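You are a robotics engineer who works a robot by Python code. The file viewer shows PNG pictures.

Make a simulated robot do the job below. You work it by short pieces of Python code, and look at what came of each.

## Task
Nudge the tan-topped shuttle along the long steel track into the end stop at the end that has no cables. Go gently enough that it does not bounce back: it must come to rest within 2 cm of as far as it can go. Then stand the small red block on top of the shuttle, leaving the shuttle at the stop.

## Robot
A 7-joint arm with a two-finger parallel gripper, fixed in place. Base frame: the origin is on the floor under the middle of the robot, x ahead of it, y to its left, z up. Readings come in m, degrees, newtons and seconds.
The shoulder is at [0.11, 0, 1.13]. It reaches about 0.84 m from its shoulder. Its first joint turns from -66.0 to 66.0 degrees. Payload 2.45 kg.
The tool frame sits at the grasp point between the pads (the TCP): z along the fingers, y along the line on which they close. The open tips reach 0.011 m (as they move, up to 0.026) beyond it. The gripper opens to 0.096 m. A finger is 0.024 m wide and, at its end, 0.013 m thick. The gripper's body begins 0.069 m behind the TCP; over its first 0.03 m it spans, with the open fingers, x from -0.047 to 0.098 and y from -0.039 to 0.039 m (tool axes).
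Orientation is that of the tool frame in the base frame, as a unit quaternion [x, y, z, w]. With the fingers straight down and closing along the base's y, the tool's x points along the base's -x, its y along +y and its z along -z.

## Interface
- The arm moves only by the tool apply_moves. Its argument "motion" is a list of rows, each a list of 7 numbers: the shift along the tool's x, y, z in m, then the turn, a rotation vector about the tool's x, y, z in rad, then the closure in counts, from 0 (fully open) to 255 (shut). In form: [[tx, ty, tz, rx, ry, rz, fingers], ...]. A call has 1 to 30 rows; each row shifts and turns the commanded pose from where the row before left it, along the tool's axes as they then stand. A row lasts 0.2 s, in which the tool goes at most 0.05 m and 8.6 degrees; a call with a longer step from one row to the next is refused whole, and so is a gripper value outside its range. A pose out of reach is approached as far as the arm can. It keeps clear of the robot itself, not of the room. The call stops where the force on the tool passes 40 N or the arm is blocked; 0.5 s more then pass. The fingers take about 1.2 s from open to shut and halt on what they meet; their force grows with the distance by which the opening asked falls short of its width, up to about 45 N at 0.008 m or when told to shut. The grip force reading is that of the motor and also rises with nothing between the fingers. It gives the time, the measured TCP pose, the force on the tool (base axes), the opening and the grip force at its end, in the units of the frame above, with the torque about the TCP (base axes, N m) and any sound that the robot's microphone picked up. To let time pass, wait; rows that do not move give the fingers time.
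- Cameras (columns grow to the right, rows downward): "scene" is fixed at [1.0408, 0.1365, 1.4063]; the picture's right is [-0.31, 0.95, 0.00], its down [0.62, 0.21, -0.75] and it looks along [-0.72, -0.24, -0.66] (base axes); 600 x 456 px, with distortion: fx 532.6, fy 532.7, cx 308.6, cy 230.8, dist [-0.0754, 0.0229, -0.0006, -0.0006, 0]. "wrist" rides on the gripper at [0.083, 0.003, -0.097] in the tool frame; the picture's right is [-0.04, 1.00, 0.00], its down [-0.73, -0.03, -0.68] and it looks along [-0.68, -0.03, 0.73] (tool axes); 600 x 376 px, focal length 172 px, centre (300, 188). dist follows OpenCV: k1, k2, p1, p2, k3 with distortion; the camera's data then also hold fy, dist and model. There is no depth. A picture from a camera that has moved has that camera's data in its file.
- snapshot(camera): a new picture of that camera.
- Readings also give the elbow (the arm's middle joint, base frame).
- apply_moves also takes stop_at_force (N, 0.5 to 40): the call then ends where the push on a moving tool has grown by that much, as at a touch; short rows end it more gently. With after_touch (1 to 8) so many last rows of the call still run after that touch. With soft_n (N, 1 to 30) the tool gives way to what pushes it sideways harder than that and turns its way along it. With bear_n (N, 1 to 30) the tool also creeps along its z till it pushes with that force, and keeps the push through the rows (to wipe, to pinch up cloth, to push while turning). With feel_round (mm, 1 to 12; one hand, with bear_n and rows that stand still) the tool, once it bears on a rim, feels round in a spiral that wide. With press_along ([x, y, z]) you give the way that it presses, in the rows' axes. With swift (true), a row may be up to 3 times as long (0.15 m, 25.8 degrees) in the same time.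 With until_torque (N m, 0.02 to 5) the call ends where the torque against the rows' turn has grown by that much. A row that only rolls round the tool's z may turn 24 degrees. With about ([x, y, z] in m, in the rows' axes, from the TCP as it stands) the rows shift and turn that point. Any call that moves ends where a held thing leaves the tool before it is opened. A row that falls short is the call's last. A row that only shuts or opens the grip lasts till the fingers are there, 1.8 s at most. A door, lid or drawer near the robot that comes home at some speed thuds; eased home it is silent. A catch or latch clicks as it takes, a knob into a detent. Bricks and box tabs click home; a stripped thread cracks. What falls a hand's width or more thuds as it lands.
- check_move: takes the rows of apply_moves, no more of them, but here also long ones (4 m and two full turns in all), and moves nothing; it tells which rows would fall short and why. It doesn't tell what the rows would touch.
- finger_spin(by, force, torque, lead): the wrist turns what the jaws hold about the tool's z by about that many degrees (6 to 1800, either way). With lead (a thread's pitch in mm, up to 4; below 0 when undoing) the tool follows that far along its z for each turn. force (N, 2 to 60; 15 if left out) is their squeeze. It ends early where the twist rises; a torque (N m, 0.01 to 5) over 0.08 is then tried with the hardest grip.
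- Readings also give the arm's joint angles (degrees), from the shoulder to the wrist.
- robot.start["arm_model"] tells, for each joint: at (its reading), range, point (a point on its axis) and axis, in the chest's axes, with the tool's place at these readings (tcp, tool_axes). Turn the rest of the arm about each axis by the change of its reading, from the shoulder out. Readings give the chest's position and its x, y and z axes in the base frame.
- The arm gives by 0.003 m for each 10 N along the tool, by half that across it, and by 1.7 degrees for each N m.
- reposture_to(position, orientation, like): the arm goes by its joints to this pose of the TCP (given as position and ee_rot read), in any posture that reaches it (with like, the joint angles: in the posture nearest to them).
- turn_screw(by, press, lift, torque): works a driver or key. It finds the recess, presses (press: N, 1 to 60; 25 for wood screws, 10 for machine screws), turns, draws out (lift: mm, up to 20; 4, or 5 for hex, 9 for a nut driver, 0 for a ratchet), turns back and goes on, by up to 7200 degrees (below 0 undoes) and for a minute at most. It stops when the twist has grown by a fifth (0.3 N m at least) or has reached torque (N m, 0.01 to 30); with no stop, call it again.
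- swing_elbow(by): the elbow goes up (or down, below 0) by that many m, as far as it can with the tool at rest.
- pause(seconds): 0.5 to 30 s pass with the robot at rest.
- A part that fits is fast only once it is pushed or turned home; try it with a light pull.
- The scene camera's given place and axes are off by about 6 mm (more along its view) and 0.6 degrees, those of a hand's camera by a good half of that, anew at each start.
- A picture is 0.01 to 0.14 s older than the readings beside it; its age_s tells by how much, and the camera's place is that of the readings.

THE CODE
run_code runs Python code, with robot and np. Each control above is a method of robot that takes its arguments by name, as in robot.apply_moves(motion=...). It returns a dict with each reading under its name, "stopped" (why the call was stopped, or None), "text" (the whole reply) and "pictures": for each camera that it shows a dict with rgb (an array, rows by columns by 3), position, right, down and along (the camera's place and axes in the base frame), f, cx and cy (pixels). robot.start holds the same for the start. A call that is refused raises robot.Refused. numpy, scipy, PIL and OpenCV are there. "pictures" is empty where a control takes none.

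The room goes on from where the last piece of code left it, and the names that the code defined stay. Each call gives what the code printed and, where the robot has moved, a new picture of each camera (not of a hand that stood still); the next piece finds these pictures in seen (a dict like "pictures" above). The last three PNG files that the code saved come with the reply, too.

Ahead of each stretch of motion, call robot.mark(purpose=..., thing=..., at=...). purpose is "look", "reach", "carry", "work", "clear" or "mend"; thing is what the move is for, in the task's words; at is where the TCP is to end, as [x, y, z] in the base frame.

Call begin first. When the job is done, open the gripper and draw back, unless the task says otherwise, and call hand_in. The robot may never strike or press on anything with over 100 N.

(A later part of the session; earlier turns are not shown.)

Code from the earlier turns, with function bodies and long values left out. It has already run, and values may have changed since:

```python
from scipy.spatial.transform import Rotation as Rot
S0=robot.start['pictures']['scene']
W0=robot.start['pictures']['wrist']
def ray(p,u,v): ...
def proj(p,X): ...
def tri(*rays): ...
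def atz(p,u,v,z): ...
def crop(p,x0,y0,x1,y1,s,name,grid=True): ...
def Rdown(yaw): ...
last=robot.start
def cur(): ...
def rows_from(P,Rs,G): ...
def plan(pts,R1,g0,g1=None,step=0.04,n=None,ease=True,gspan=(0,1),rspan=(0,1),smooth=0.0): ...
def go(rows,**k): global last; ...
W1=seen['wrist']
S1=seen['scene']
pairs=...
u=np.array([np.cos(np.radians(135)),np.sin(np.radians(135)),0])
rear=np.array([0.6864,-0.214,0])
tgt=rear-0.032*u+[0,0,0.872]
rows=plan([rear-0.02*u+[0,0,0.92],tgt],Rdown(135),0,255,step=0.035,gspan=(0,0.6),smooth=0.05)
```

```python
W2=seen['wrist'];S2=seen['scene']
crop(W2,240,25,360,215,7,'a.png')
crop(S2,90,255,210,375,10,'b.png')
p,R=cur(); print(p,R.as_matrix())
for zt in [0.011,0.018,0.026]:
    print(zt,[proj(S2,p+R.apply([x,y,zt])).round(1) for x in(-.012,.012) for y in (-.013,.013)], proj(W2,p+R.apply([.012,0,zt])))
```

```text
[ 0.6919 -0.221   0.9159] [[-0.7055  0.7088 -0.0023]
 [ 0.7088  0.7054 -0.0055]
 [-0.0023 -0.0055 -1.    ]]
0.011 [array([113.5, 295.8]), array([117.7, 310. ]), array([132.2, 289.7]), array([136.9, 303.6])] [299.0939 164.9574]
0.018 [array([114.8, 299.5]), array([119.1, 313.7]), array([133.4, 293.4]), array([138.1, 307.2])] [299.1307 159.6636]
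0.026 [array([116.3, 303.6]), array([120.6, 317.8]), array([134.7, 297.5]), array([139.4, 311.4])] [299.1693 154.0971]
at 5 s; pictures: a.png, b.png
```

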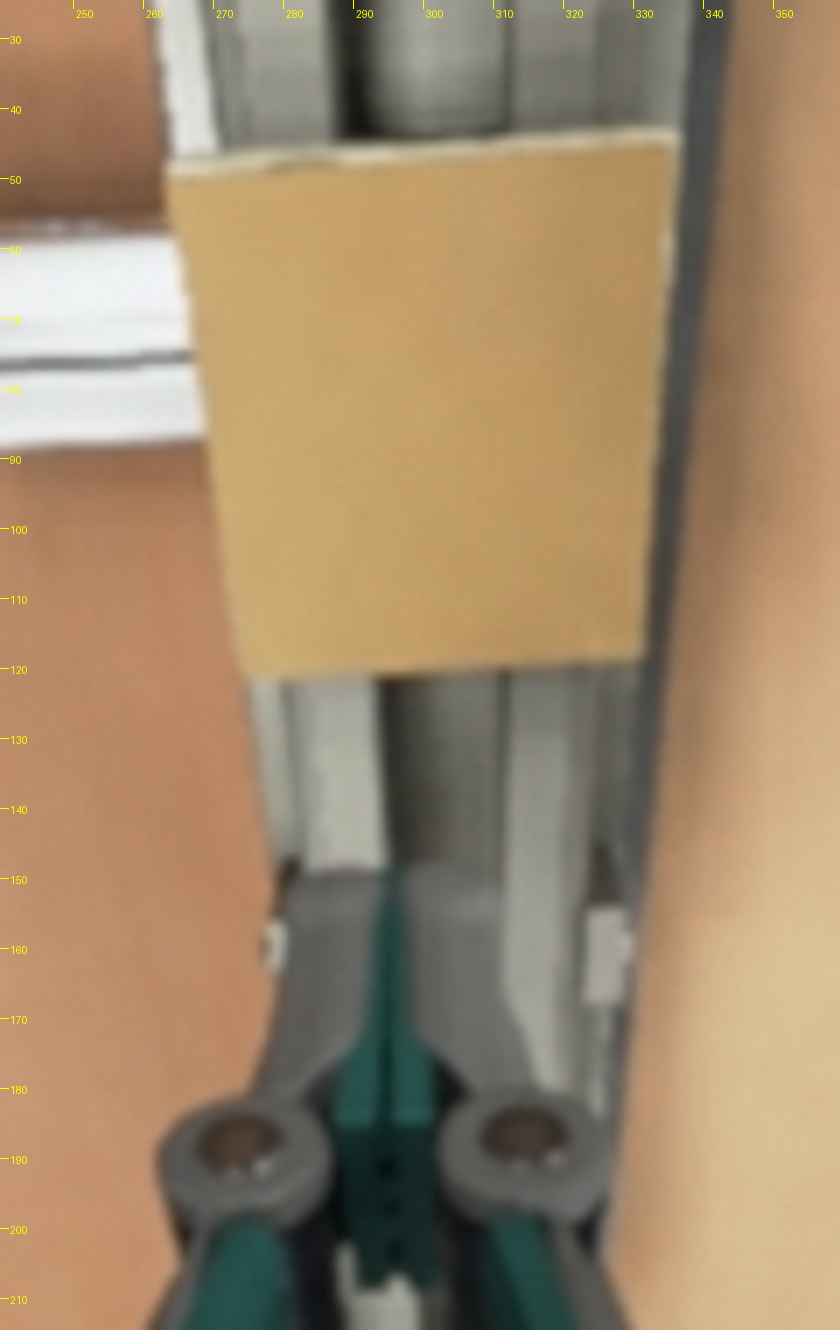

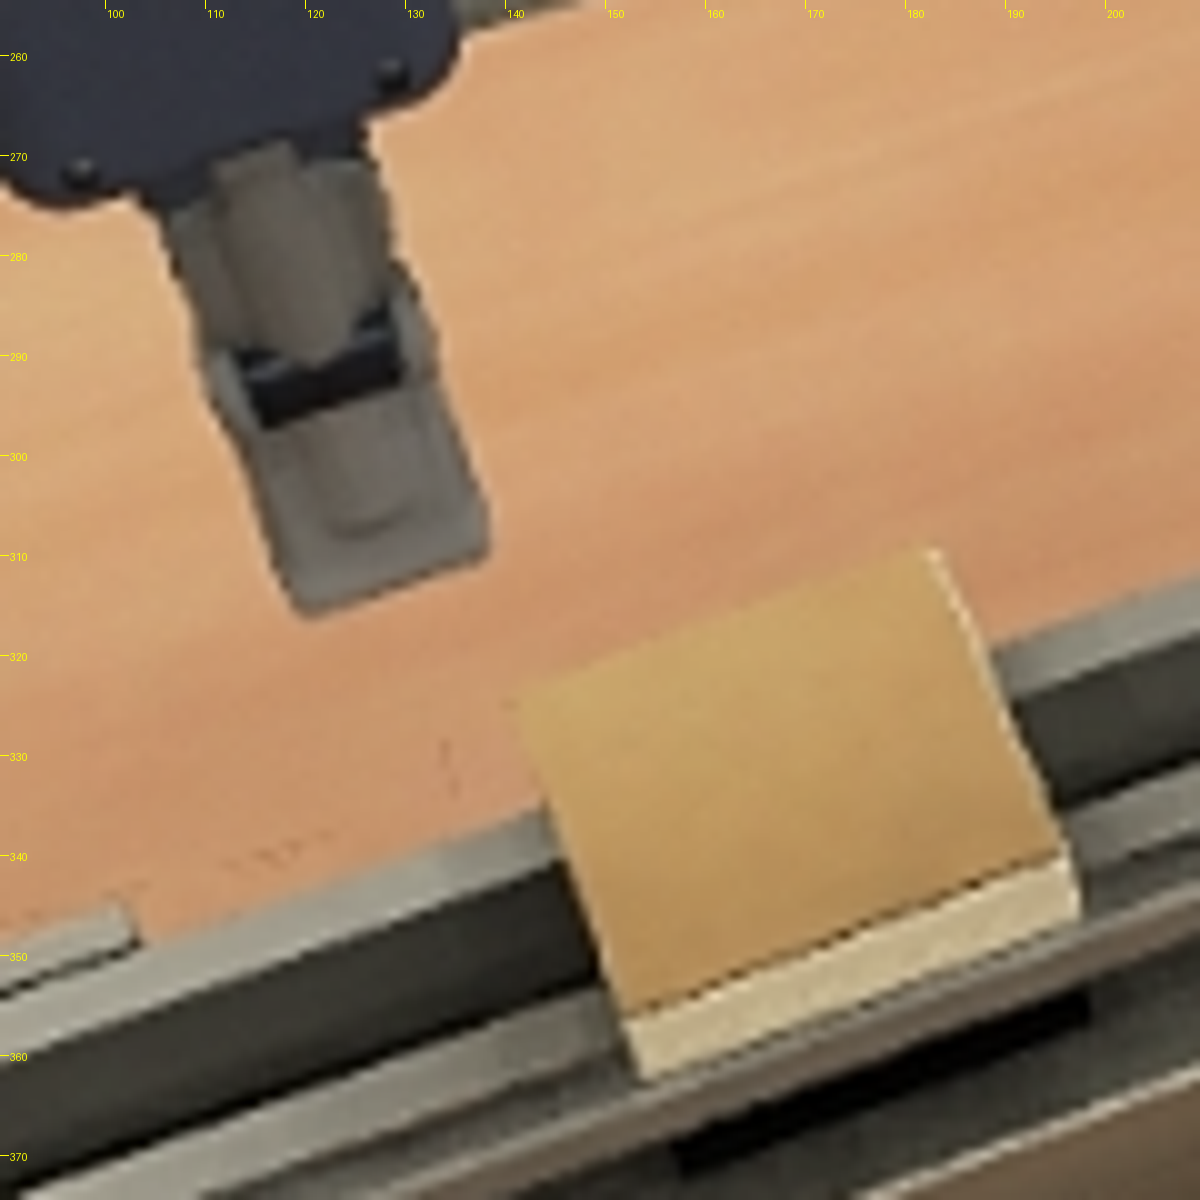

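```python
crop(S0,440,50,565,125,10,'a.png')
crop(W1,200,145,400,235,8,'b.png')
crop(S1,265,150,345,250,10,'c.png')
poses={'0':(np.array(robot.start['position']),Rot.from_quat(robot.start['ee_rot'])),'1':(np.array([0.5193,-0.0455,0.9762]),Rot.from_quat([0.375,0.927,0.001,0.0])),'2':cur()}
for nm,S,W in [('0',S0,W0),('1',S1,W1)]:
    p,R=poses[nm]
    for x in(-.012,.012):
        for y in (-.048,.048): print(nm,x,y,proj(S,p+R.apply([x,y,.011])).round(1),proj(W,p+R.apply([x,y,.011])).round(1))
```

```text
0 -0.012 -0.048 [457.9 100.9] [242.8 187.5]
0 -0.012 0.048 [528.9 112. ] [356.3 184.3]
0 0.012 -0.048 [459.6  93.4] [234.4 164.1]
0 0.012 0.048 [529. 104.] [362.2 160.1]
1 -0.012 -0.048 [277.3 191.1] [244.  190.4]
1 -0.012 0.048 [309.9 231.6] [358.3 187.2]
1 0.012 -0.048 [292.9 186.3] [235.7 167.3]
1 0.012 0.048 [326.5 225.8] [364.4 163.1]
at 5 s; pictures: a.png, b.png, c.png
```

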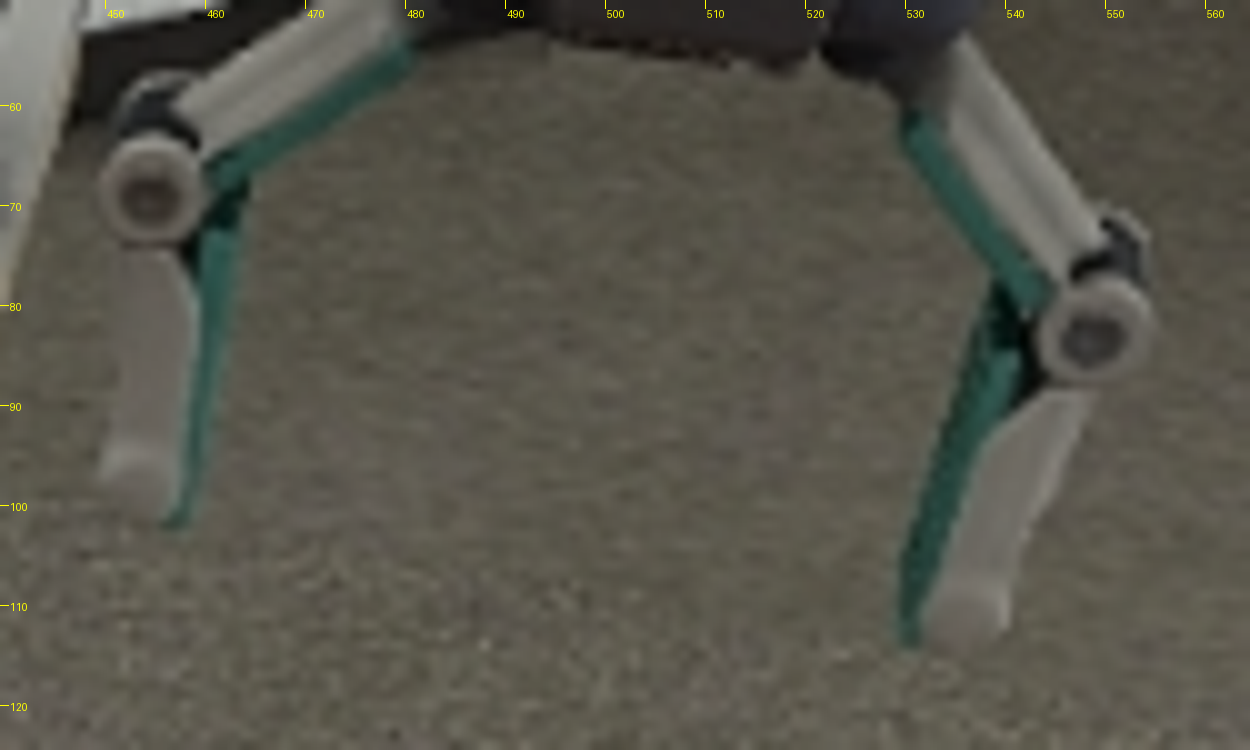

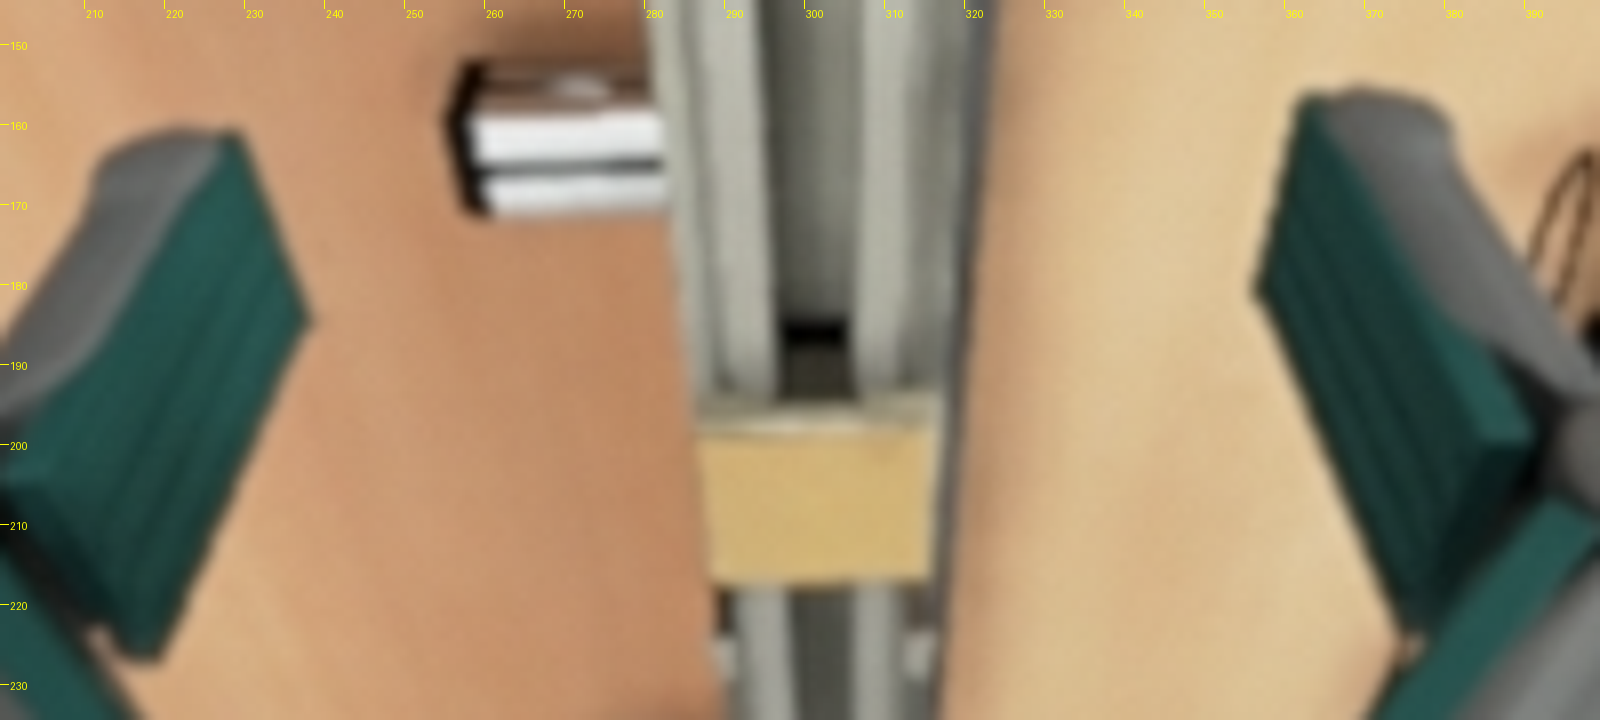

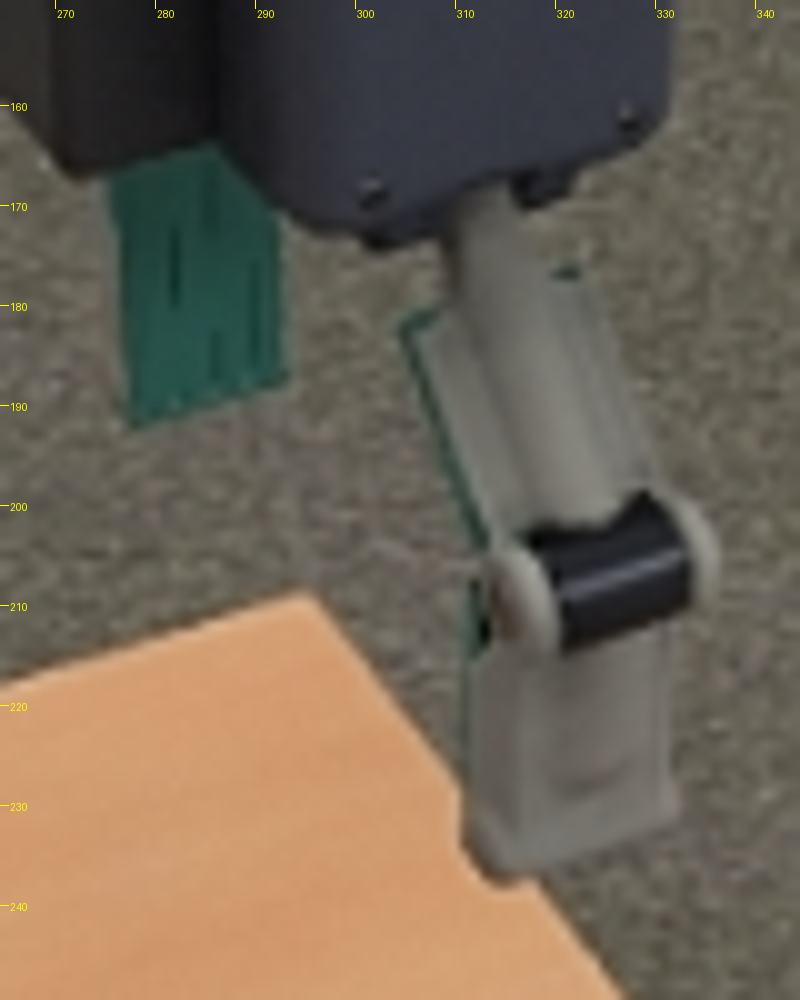

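```python
from scipy.optimize import least_squares
def adj(p,d):
    q=dict(p); M=np.c_[p['right'],p['down'],p['along']]
    M2=M@Rot.from_rotvec(d[3:6]).as_matrix()
    q['position']=np.array(p['position'])+M@d[:3]; q['right'],q['down'],q['along']=M2.T; return q
cams={'S':S0,'W0':W0,'W1':W1,'W2':W2}
obs={k:{'S':a,'W1':b} for k,(a,b) in pairs.items()}
obs['sh_frontL']['W2']=(263.0,48.0);obs['sh_frontR']['W2']=(336.7,43.3);obs['sh_rearR']['W2']=(331.3,118.3);obs['sh_rearL']['W2']=(274.3,121.5)
obs['sh_frontL']['S']=(183,309);obs['sh_frontL']['W1']=(286.3,198.3);obs['sh_frontR']['W1']=(316.3,197.5);obs['sh_frontR']['S']=(196.3,340)
obs['tc']={'S':(504.5,274),'W0':(343,54)}
obs['bc']={'S':(353.1,390.2),'W0':(271,184.3),'W1':(387.4,87.2)}
# tool-fixed points seen by scene: (pose, tool point, pixel)
tf=[('0',[-.012,-.048,.011],(458,102.2)),('0',[-.012,.048,.011],(529.3,114)),('1',[-.012,-.048,.011],(277.5,192.5)),('1',[.012,-.048,.011],(293.3,187.5))]
wf=[([.012,-.048,.011],(229.5,160.8)),([-.012,-.048,.011],(238.7,184.5)),([.012,.048,.011],(362,156.3)),([-.012,.048,.011],(356,181))]
def solve(cams,obs,verbose=True):
    names=list(obs); wn=[c for c in cams if c!='S']
    X0=np.array([tri(*[ray(cams[c],*px) for c,px in obs[k].items()])[0] for k in names])
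    def build(x):
        C={'S':adj(cams['S'],x[:6])}
        for i,c in enumerate(wn): C[c]=adj(cams[c],x[6:12]+x[12+6*i:18+6*i])
        return C
    n0=12+6*len(wn)
    def res(x):
        C=build(x); r=[x[:3]/.005,x[3:6]/.008,x[6:9]/.003,x[9:12]/.005]
        for i in range(len(wn)): r+= [x[12+6*i:15+6*i]/.001,x[15+6*i:18+6*i]/.002]
        X=x[n0:].reshape(-1,3)
        for k,P in zip(names,X):
            for c,px in obs[k].items(): r.append((proj(C[c],P)-px)/0.6)
        for nm,t,px in tf:
            p,R=poses[nm]; r.append((proj(C['S'],p+R.apply(t))-px)/1.2)
        for nm in '01':
            p,R=poses[nm]
            for t,px in wf: r.append((proj(C['W'+nm],p+R.apply(t))-px)/2.0)
        return np.concatenate(r)
    s=least_squares(res,np.r_[np.zeros(n0),X0.ravel()],x_scale=0.01)
    X=dict(zip(names,s.x[n0:].reshape(-1,3)))
    if verbose:
        print('cost',s.cost,'scene',s.x[:6],'wrist',s.x[6:12])
        for k in names: print(k,X[k])
    return build(s.x),X,s.x
C,X,xx=solve(cams,obs)
p,R=poses['2']
o,d=ray(C['W2'],295.5,148.5); o=R.inv().apply(o-p); d=R.inv().apply(d); print('tip',o+d*(0.012-o[0])/d[0])
for zt in [0.022,0.026]:
    print(zt,[proj(C['S'],p+R.apply([x,y,zt])).round(1) for x in(-.012,.012) for y in (0.008,)])
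```

```text
cost 5.973169959517172 scene [ 0.0006 -0.0007 -0.0008  0.0011 -0.0013 -0.0017] wrist [ 0.002   0.0032  0.0027 -0.0012  0.0004 -0.0022]
sh_frontL [ 0.6229 -0.1907  0.8234]
sh_frontR [ 0.6661 -0.1467  0.8233]
sh_rearR [ 0.71   -0.1897  0.8246]
sh_rearL [ 0.6671 -0.2335  0.825 ]
slotL [ 0.4865 -0.0256  0.8092]
slotR [ 0.5019 -0.0099  0.8104]
screw [ 0.486  -0.0103  0.8089]
b1 [0.6049 0.0656 0.7406]
b2 [0.6218 0.0826 0.741 ]
b3 [0.6392 0.0658 0.7399]
b4 [0.6221 0.0489 0.7405]
b4low [0.6223 0.0492 0.7172]
tc [0.2863 0.2659 0.7147]
bc [0.6218 0.066  0.7398]
tip [ 0.012  -0.0014  0.0267]
0.022 [array([119.3, 313.7]), array([138.1, 307.3])]
0.026 [array([120. , 315.7]), array([138.8, 309.4])]
at 5 s; pictures: none, as the robot has not moved
```

```python
cs=np.mean([X[k] for k in X if k.startswith('sh_')],0); se=(X['slotL']+X['slotR'])/2
d=se-cs; print(cs,se,np.degrees(np.arctan2(d[1],d[0])),np.linalg.norm(d[:2]))
u=np.r_[d[:2]/np.linalg.norm(d[:2]),0]; yaw=np.degrees(np.arctan2(u[1],u[0])); vv=np.array([-u[1],u[0],0])
rear=(X['sh_rearL']+X['sh_rearR'])/2; rear[2]=0
def Rlean(th): return Rdown(yaw)*Rot.from_euler('y',-th,degrees=True)
Rp=Rlean(15); print(Rp.as_matrix())
tgt=rear-0.022*u+[0,0,0.843]
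rows=plan([tgt],Rp,255,step=0.02,rspan=(0,0.6))
print(tgt,len(rows)); print(robot.check_move(motion=rows)['text'])
```

```text
[ 0.6665 -0.1901  0.8241] [ 0.4942 -0.0178  0.8098] 134.9920958298478 0.2437285546343827
[[-0.6829  0.7072  0.183 ]
 [ 0.6831  0.707  -0.183 ]
 [-0.2588 -0.     -0.9659]]
[ 0.7041 -0.2271  0.843 ] 6
every row is in reach
at 5 s; pictures: scene, wrist
```

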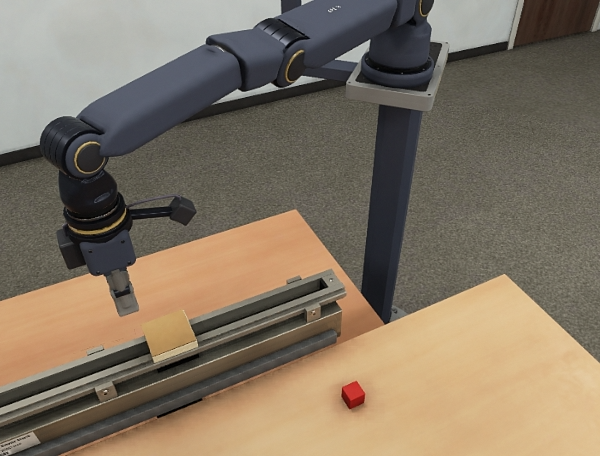

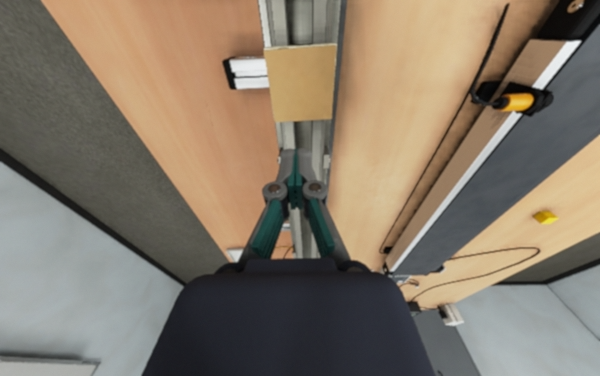

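```python
print(robot.check_move(motion=[[0,0,0,0,0,0,255]])['text'])
robot.mark(purpose='reach',thing='tan-topped shuttle',at=list(map(float,tgt)))
r=go(rows,stop_at_force=6)
```

```text
every row is in reach
t: 8.7
position: [0.706, -0.225, 0.8424]
ee_rot: [0.38, 0.916, -0.048, 0.12]
wrist_force: [0.5, -0.2, 0.3]
moment: [0.03, 0.03, -0.01]
finger_gap: 0.0
gripper_force: 35.1
joint angles: [12.3, 76.2, -16.6, 46.5, 12.2, 45.3, 22.9]
elbow: [0.4209, -0.0767, 1.182]
joints allow a turn about the tool's z of: [160.0, -220.0]
chest position: [0.1095, 0.0019, 1.1292]
chest axes: [[1.0, 0.0, 0.0], [0.0, 1.0, 0.0], [0.0, 0.0, 1.0]]
at 9 s; pictures: scene, wrist
```

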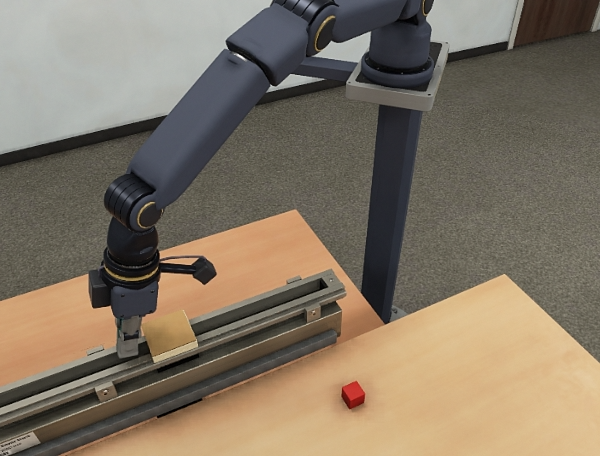

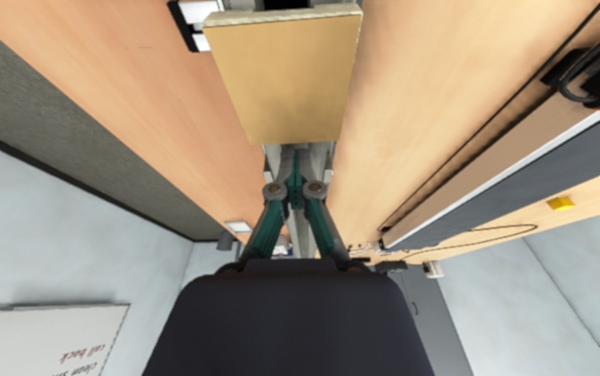

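```python
W3=seen['wrist'];S3=seen['scene'];poses['3']=cur()
crop(W3,190,0,380,190,7,'a.png')
crop(S3,100,295,210,385,12,'b.png')
W3c=adj(W3,xx[6:12])
for k in X:
    if k.startswith('sh_'): print(k,proj(W3c,X[k]))
```

```text
sh_frontL [200.3713  21.5219]
sh_frontR [362.2388  10.122 ]
sh_rearR [339.1937 139.5127]
sh_rearL [248.795  144.0576]
at 9 s; pictures: a.png, b.png
```

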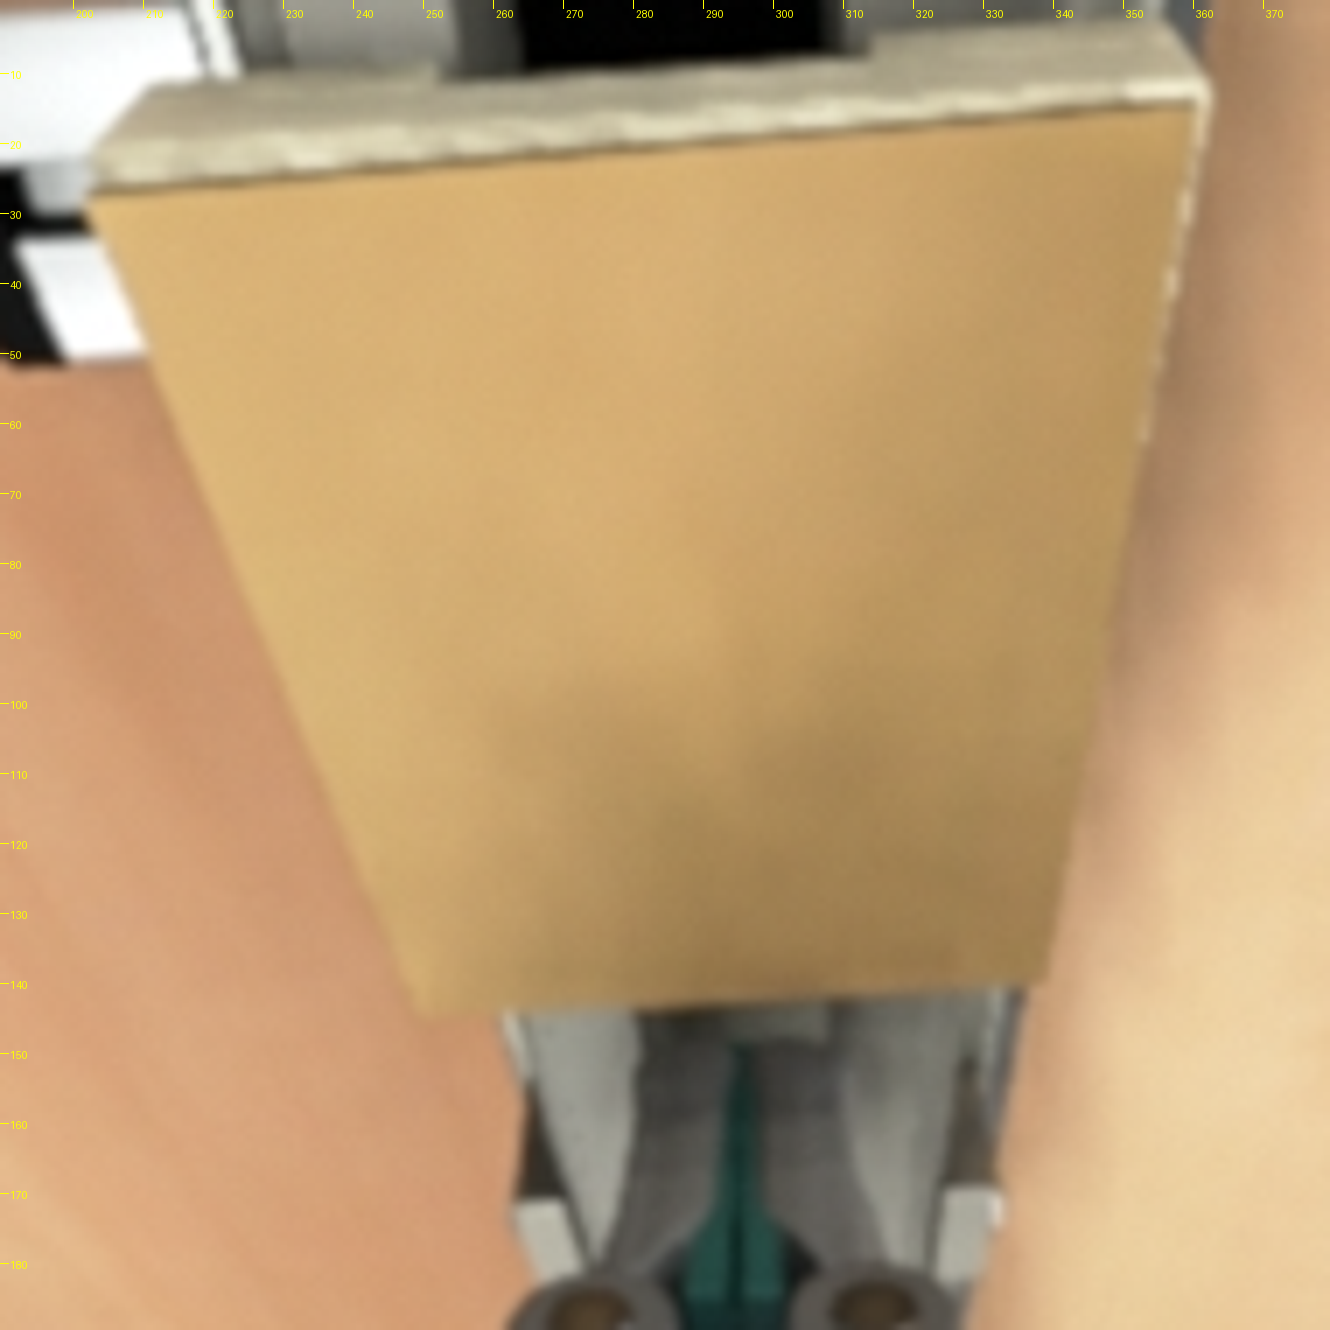

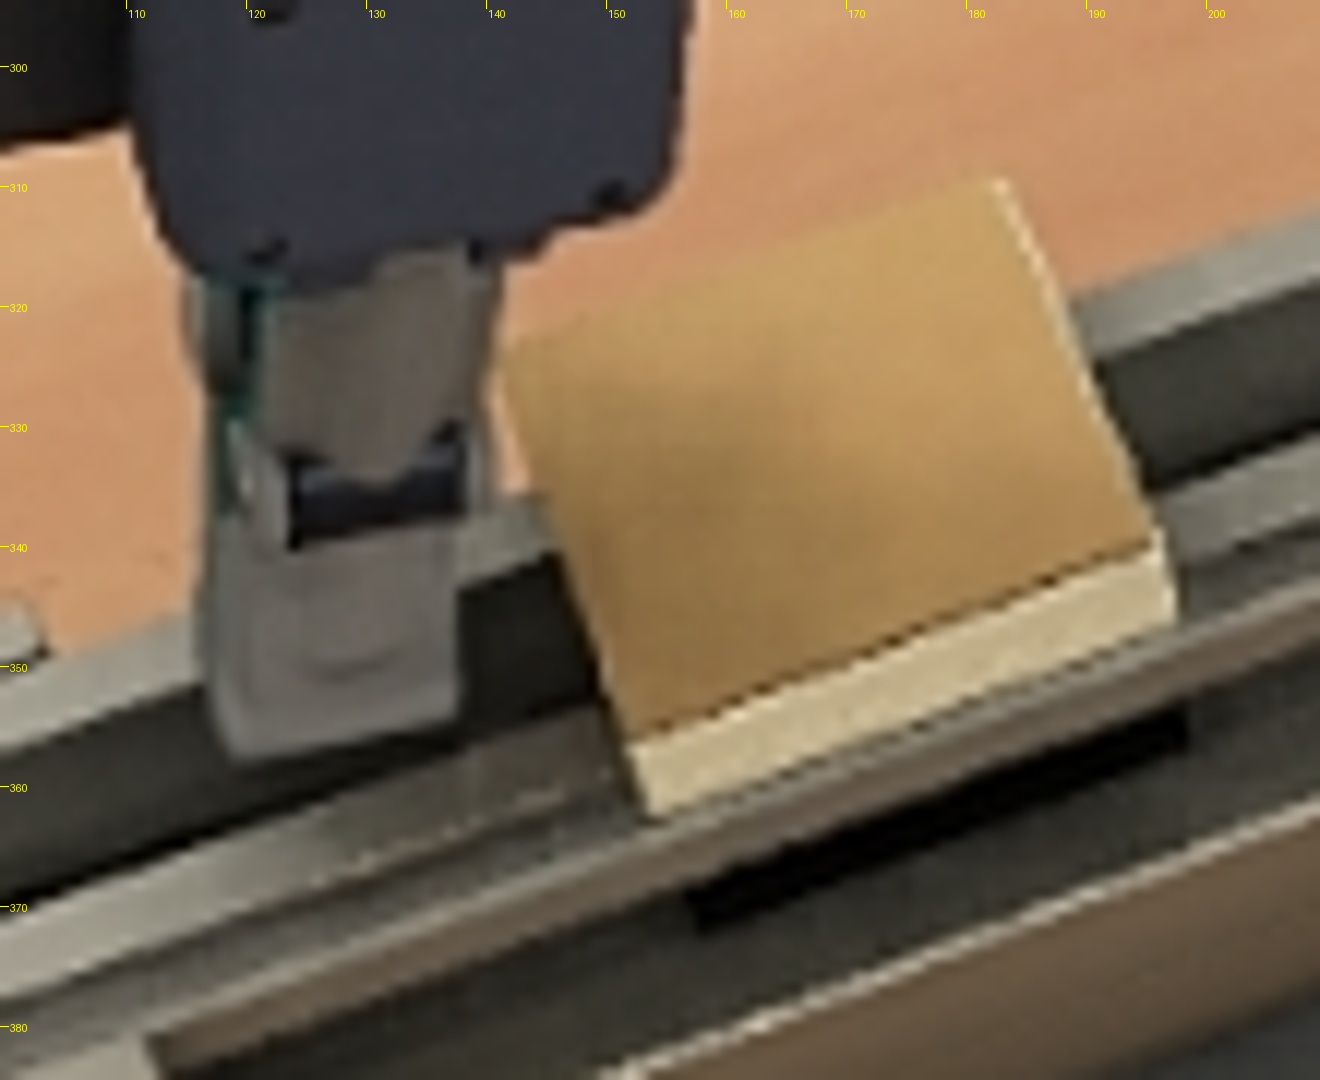

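```python
p,R=cur()
steps=[0.005,0.005,0.003,0.003,0.004]+[0.01]*16+[0.004,0.003,0.002,0.001]
L=sum(steps); print(L,len(steps))
end=rear+(-0.022+L)*u+[0,0,0.8425]
s=np.r_[0,np.cumsum(steps)]/L
P=p+s[:,None]*(end-p)
rows=rows_from(P,[R]*len(P),[255]*len(steps))
ck=robot.check_move(motion=rows)['text'];print(ck)
if ck.startswith('every'):
    robot.mark(purpose='work',thing='tan-topped shuttle',at=list(map(float,end)))
    r=go(rows,stop_at_force=8)
```

```text
0.19 25
every row is in reach
t: 17.1
position: [0.5689, -0.0952, 0.8426]
ee_rot: [0.38, 0.916, -0.048, 0.121]
wrist_force: [0.0, -0.9, -1.1]
moment: [0.0, 0.0, 0.03]
finger_gap: 0.0
gripper_force: 34.7
joint angles: [-5.1, 53.0, -16.6, 103.2, 14.5, 14.0, 27.6]
elbow: [0.3838, 0.0189, 1.3043]
joints allow a turn about the tool's z of: [190.0, -270.0]
chest position: [0.1095, 0.0019, 1.1292]
chest axes: [[1.0, 0.0, 0.0], [0.0, 1.0, 0.0], [0.0, 0.0, 1.0]]
at 17 s; pictures: scene, wrist
```

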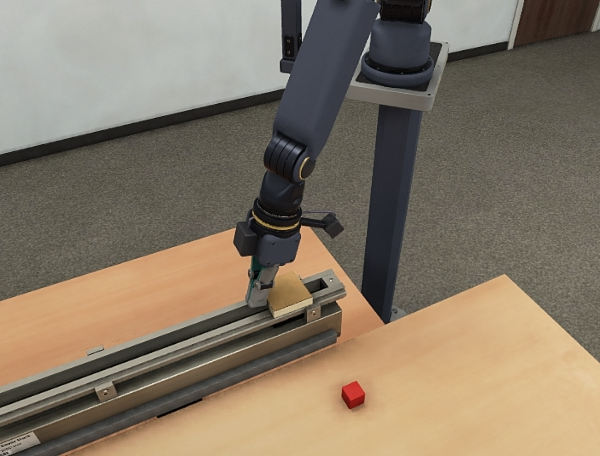

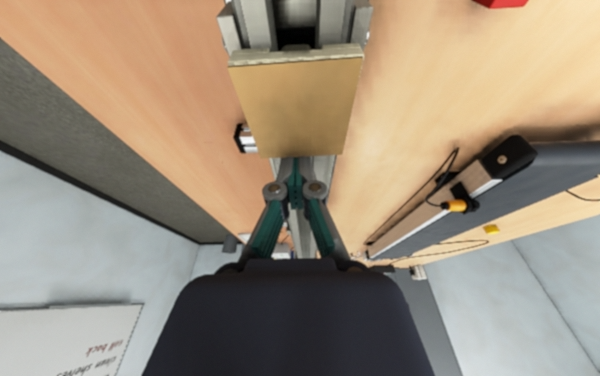

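```python
W4=seen['wrist'];S4=seen['scene'];poses['4']=cur()
p,R=cur()
steps=[0.002]*26
L=sum(steps)
end=rear+(-0.022+0.19+L)*u+[0,0,0.8425]
s=np.r_[0,np.cumsum(steps)]/L
P=p+s[:,None]*(end-p)
rows=rows_from(P,[R]*len(P),[255]*len(steps))
ck=robot.check_move(motion=rows)['text'];print(ck)
if ck.startswith('every'):
    robot.mark(purpose='work',thing='tan-topped shuttle',at=list(map(float,end-0.015*u)))
    r=go(rows,stop_at_force=3.5)
    print('travel',(cur()[0]-p)@u)
```

```text
every row is in reach
t: 21.7
position: [0.5414, -0.0651, 0.8412]
ee_rot: [0.38, 0.916, -0.048, 0.121]
wrist_force: [0.4, -0.6, 0.3]
moment: [-0.03, -0.01, -0.04]
finger_gap: 0.0
gripper_force: 34.6
joint angles: [-9.7, 50.8, -17.0, 110.0, 15.7, 10.0, 29.8]
elbow: [0.3727, 0.0366, 1.3123]
joints allow a turn about the tool's z of: [190.0, -280.0]
chest position: [0.1095, 0.0019, 1.1292]
chest axes: [[1.0, 0.0, 0.0], [0.0, 1.0, 0.0], [0.0, 0.0, 1.0]]
stopped in row 21: the force on the tool changed by as much as was asked; the commanded pose now lies on the row's line, as far along as the tool got
travel 0.04072960383374311
at 22 s; pictures: scene, wrist
```

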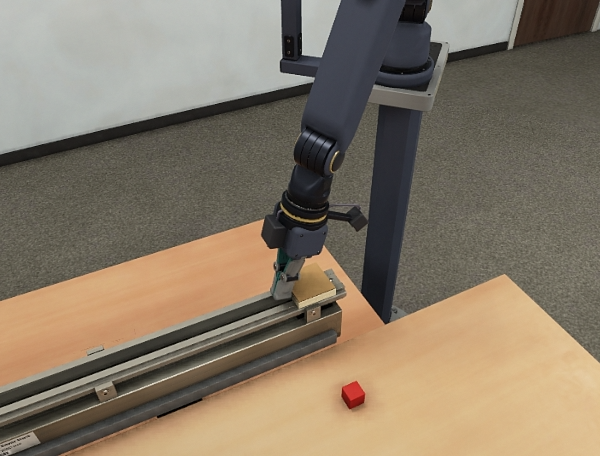

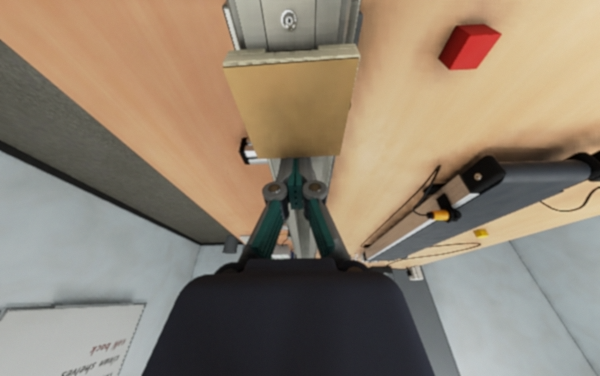

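```python
W5=seen['wrist'];S5=seen['scene'];poses['5']=cur()
crop(W5,200,0,380,180,7,'a.png')
crop(S5,260,245,360,335,12,'b.png')
crop(W5,425,10,515,85,12,'c.png')
W5c=adj(W5,xx[6:12])
for k in ['b1','b2','b3','b4','b4low','screw','slotL','slotR']: print(k,proj(W5c,X[k]))
```

```text
b1 [468.9663  33.9563]
b2 [500.65    32.5238]
b3 [474.9597  66.7207]
b4 [448.2655  68.0328]
b4low [437.4594  56.7279]
screw [289.4683  17.8138]
slotL [270.5037  49.5805]
slotR [314.522   48.0195]
at 22 s; pictures: a.png, b.png, c.png
```

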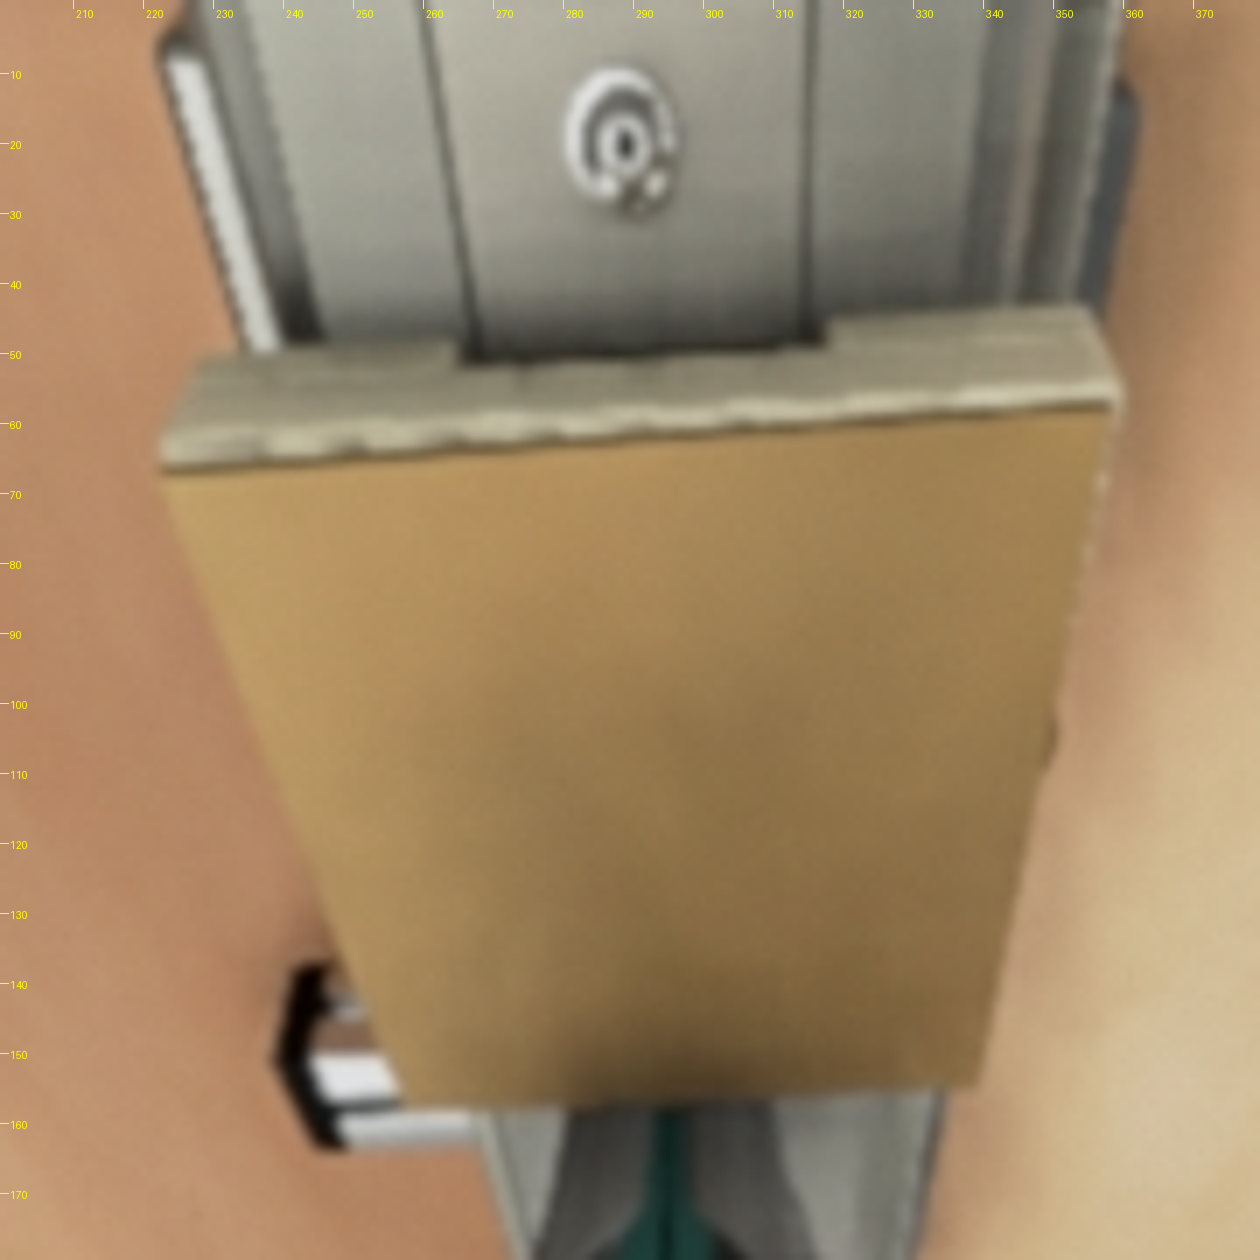

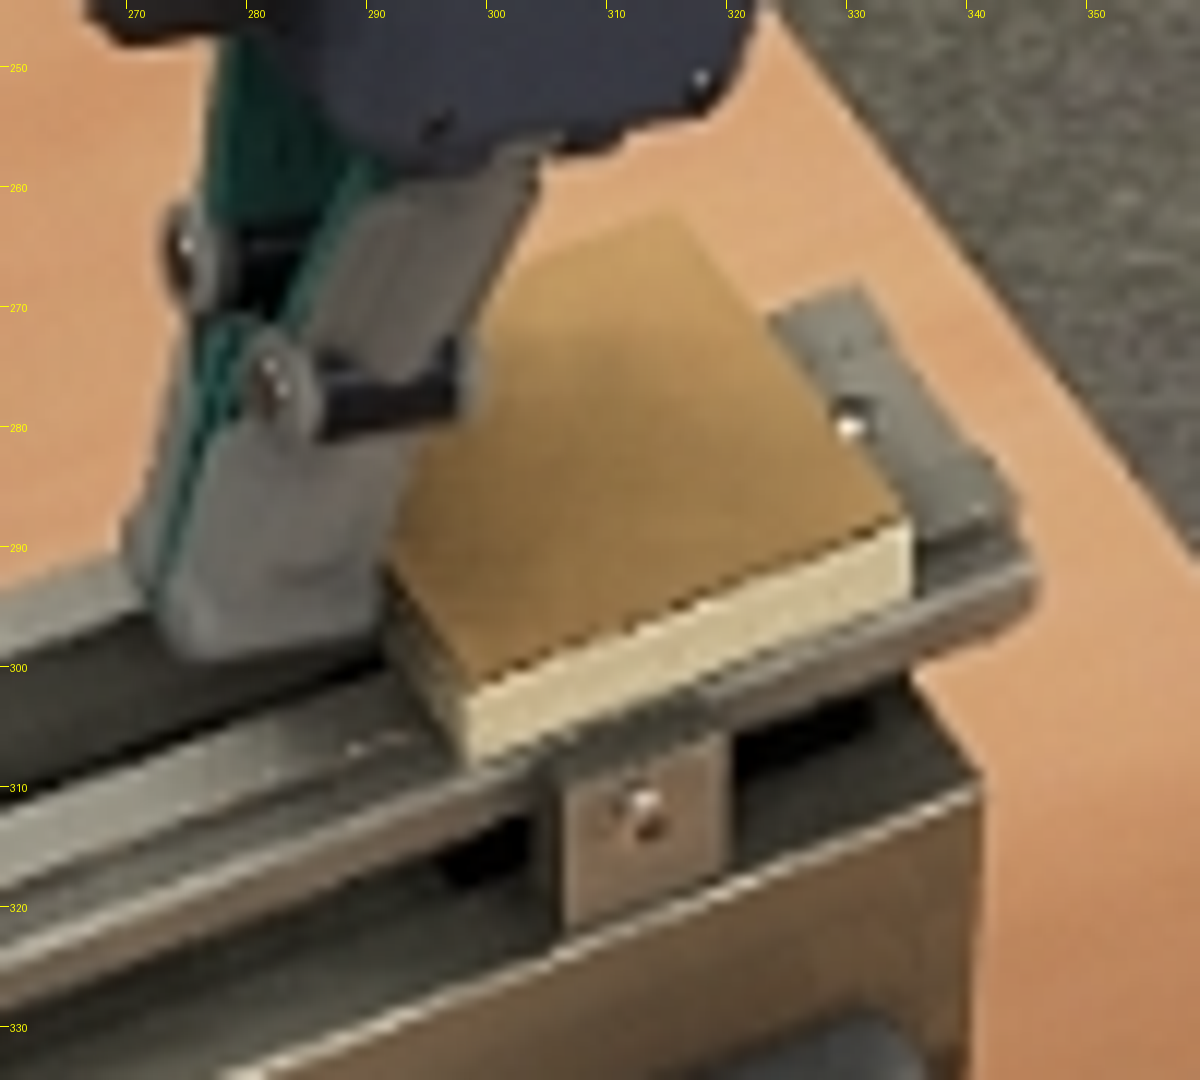

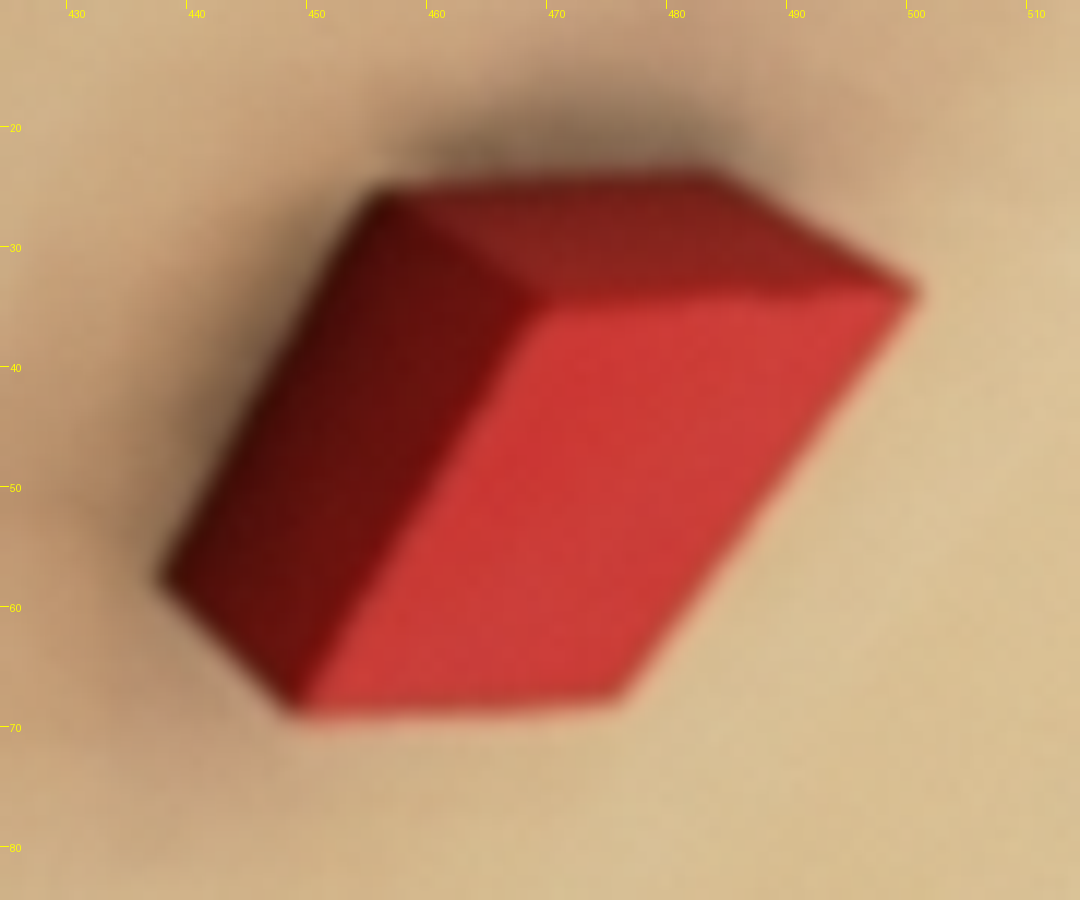

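```python
cams['W5']=W5
for k,px in {'b1':(469.7,35),'b2':(501.5,33.5),'b3':(476,68),'b4':(449,69.3),'b4low':(437.3,57.7),'screw':(288,19)}.items(): obs[k]['W5']=px
obs['b1low']={'W5':(455.5,25),'W1':(378,76.8)}
cams['W3']=W3
for k,px in {'sh_frontL':(201.5,23),'sh_frontR':(362,12),'sh_rearR':(339,139.7),'sh_rearL':(249,145)}.items(): obs[k]['W3']=px
obs['e_fL']={'S':(315.8,261.7),'W5':(222,64)};obs['e_fR']={'S':(335.3,287.3),'W5':(359.3,55.5)};obs['e_rR']={'S':(298.7,302.3),'W5':(339,154.5)}
del obs['b1low']
C,X,xx=solve(cams,obs)
bc=np.mean([X[k] for k in ['b1','b2','b3','b4']],0); e=X['b1']-X['b4']+X['b2']-X['b3']; f=X['b2']-X['b1']+X['b3']-X['b4']
byaw=(np.degrees(np.arctan2(e[1],e[0]))+np.degrees(np.arctan2(f[1],f[0]))+90)/2
sc=(X['e_fL']+X['e_rR'])/2
print(bc,byaw,np.linalg.norm(e)/2,np.linalg.norm(f)/2,'shuttle',sc)
p,R=cur()
g=np.array([bc[0],bc[1],0.747])
pre=rows_from([p,p-0.002*u,p-0.006*u+[0,0,0.003]],[R]*3,[255,255])
keep=last; last=dict(last); last['position']=p-0.006*u+[0,0,0.003]
rows=pre+plan([p-0.015*u+[0,0,0.055],[g[0],g[1],0.88],g],Rdown(byaw),255,105,step=0.03,gspan=(0.2,0.55),rspan=(0.1,0.65),smooth=0.06)
last=keep
print(len(rows)); ck=robot.check_move(motion=rows)['text'];print(ck)
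```

```text
cost 7.971309924103673 scene [ 0.0005 -0.0008 -0.0004  0.0013 -0.0012 -0.0019] wrist [ 0.0021  0.0028  0.0027 -0.0018  0.0002 -0.0028]
sh_frontL [ 0.623  -0.1905  0.8237]
sh_frontR [ 0.666  -0.1467  0.8237]
sh_rearR [ 0.7098 -0.1896  0.8246]
sh_rearL [ 0.6671 -0.2332  0.8257]
slotL [ 0.4865 -0.0256  0.8096]
slotR [ 0.5019 -0.0099  0.8108]
screw [ 0.4858 -0.0104  0.809 ]
b1 [0.6048 0.0656 0.7412]
b2 [0.6217 0.0826 0.7416]
b3 [0.6392 0.0659 0.7408]
b4 [0.6221 0.0489 0.7413]
b4low [0.6222 0.0489 0.7175]
tc [0.2864 0.2656 0.7151]
bc [0.6216 0.0659 0.7403]
e_fL [ 0.4714 -0.0387  0.825 ]
e_fR [0.5138 0.0049 0.825 ]
e_rR [ 0.5582 -0.0381  0.8249]
[0.622  0.0658 0.7412] 135.5979347483369 0.024147584452635835 0.023992499743711933 shuttle [ 0.5148 -0.0384  0.8249]
16
every row is in reach
at 22 s; pictures: scene, wrist
```

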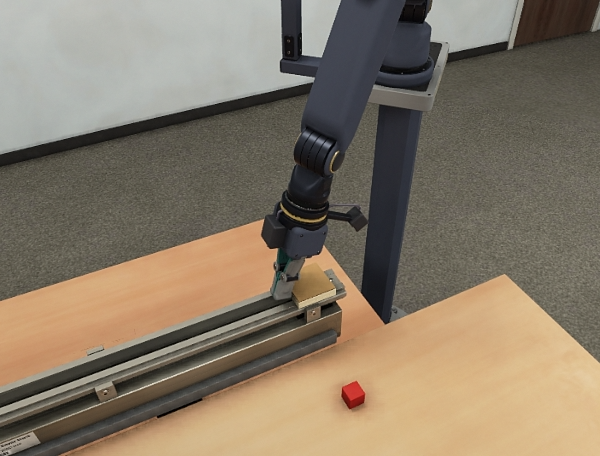

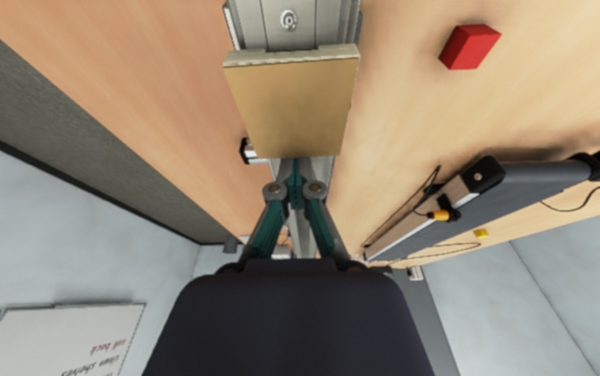

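```python
def sim(rows):
    p,R=cur(); out=[]
    for r_ in rows:
        p=p+R.apply(r_[:3]); R=R*Rot.from_rotvec(r_[3:6]); out.append((p,R,r_[6]))
    return out
ok=True
for p_,R_,g_ in sim(rows):
    t=p_+R_.apply([0.012,0,0.026]); a,b,c=(t-sc)@u,(t-sc)@vv,t[2]-sc[2]; print(round(a,4),round(b,4),round(c,4),g_)
    if a>-0.031 and abs(b)<0.075 and c<0.012 and abs(b)>0.005: ok=False
print(ok)
if ok:
    robot.mark(purpose='clear',thing='tan-topped shuttle',at=list(map(float,sim(rows)[1][0])))
    robot.mark(purpose='reach',thing='small red block',at=list(map(float,g)))
    r=go(rows)
```

```text
-0.0348 -0.0 -0.012 255
-0.0388 -0.0 -0.009 255
-0.0406 -0.0 0.0015 255
-0.0433 -0.0 0.0171 255
-0.0421 -0.0101 0.0333 249
-0.0349 -0.0322 0.0383 218
-0.0256 -0.0572 0.0375 188
-0.0154 -0.0836 0.035 157
-0.0051 -0.1106 0.0306 126
0.004 -0.1339 0.0165 105
0.009 -0.1465 -0.0075 105
0.0099 -0.1493 -0.0336 105
0.0099 -0.1493 -0.0573 105
0.0099 -0.1493 -0.0775 105
0.0099 -0.1493 -0.0933 105
0.0099 -0.1493 -0.1039 105
True
t: 25.4
position: [0.6221, 0.0637, 0.7487]
ee_rot: [0.377, 0.926, -0.002, -0.002]
wrist_force: [-0.2, -0.8, 0.6]
moment: [0.01, -0.01, 0.02]
finger_gap: 0.056
gripper_force: 0.0
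joint angles: [-14.1, 75.6, -12.4, 68.8, 19.7, 37.8, 39.3]
elbow: [0.4213, 0.0719, 1.1851]
joints allow a turn about the tool's z of: [150.0, -260.0]
chest position: [0.1095, 0.0019, 1.1292]
chest axes: [[1.0, 0.0, 0.0], [0.0, 1.0, 0.0], [0.0, 0.0, 1.0]]
at 25 s; pictures: scene, wrist
```

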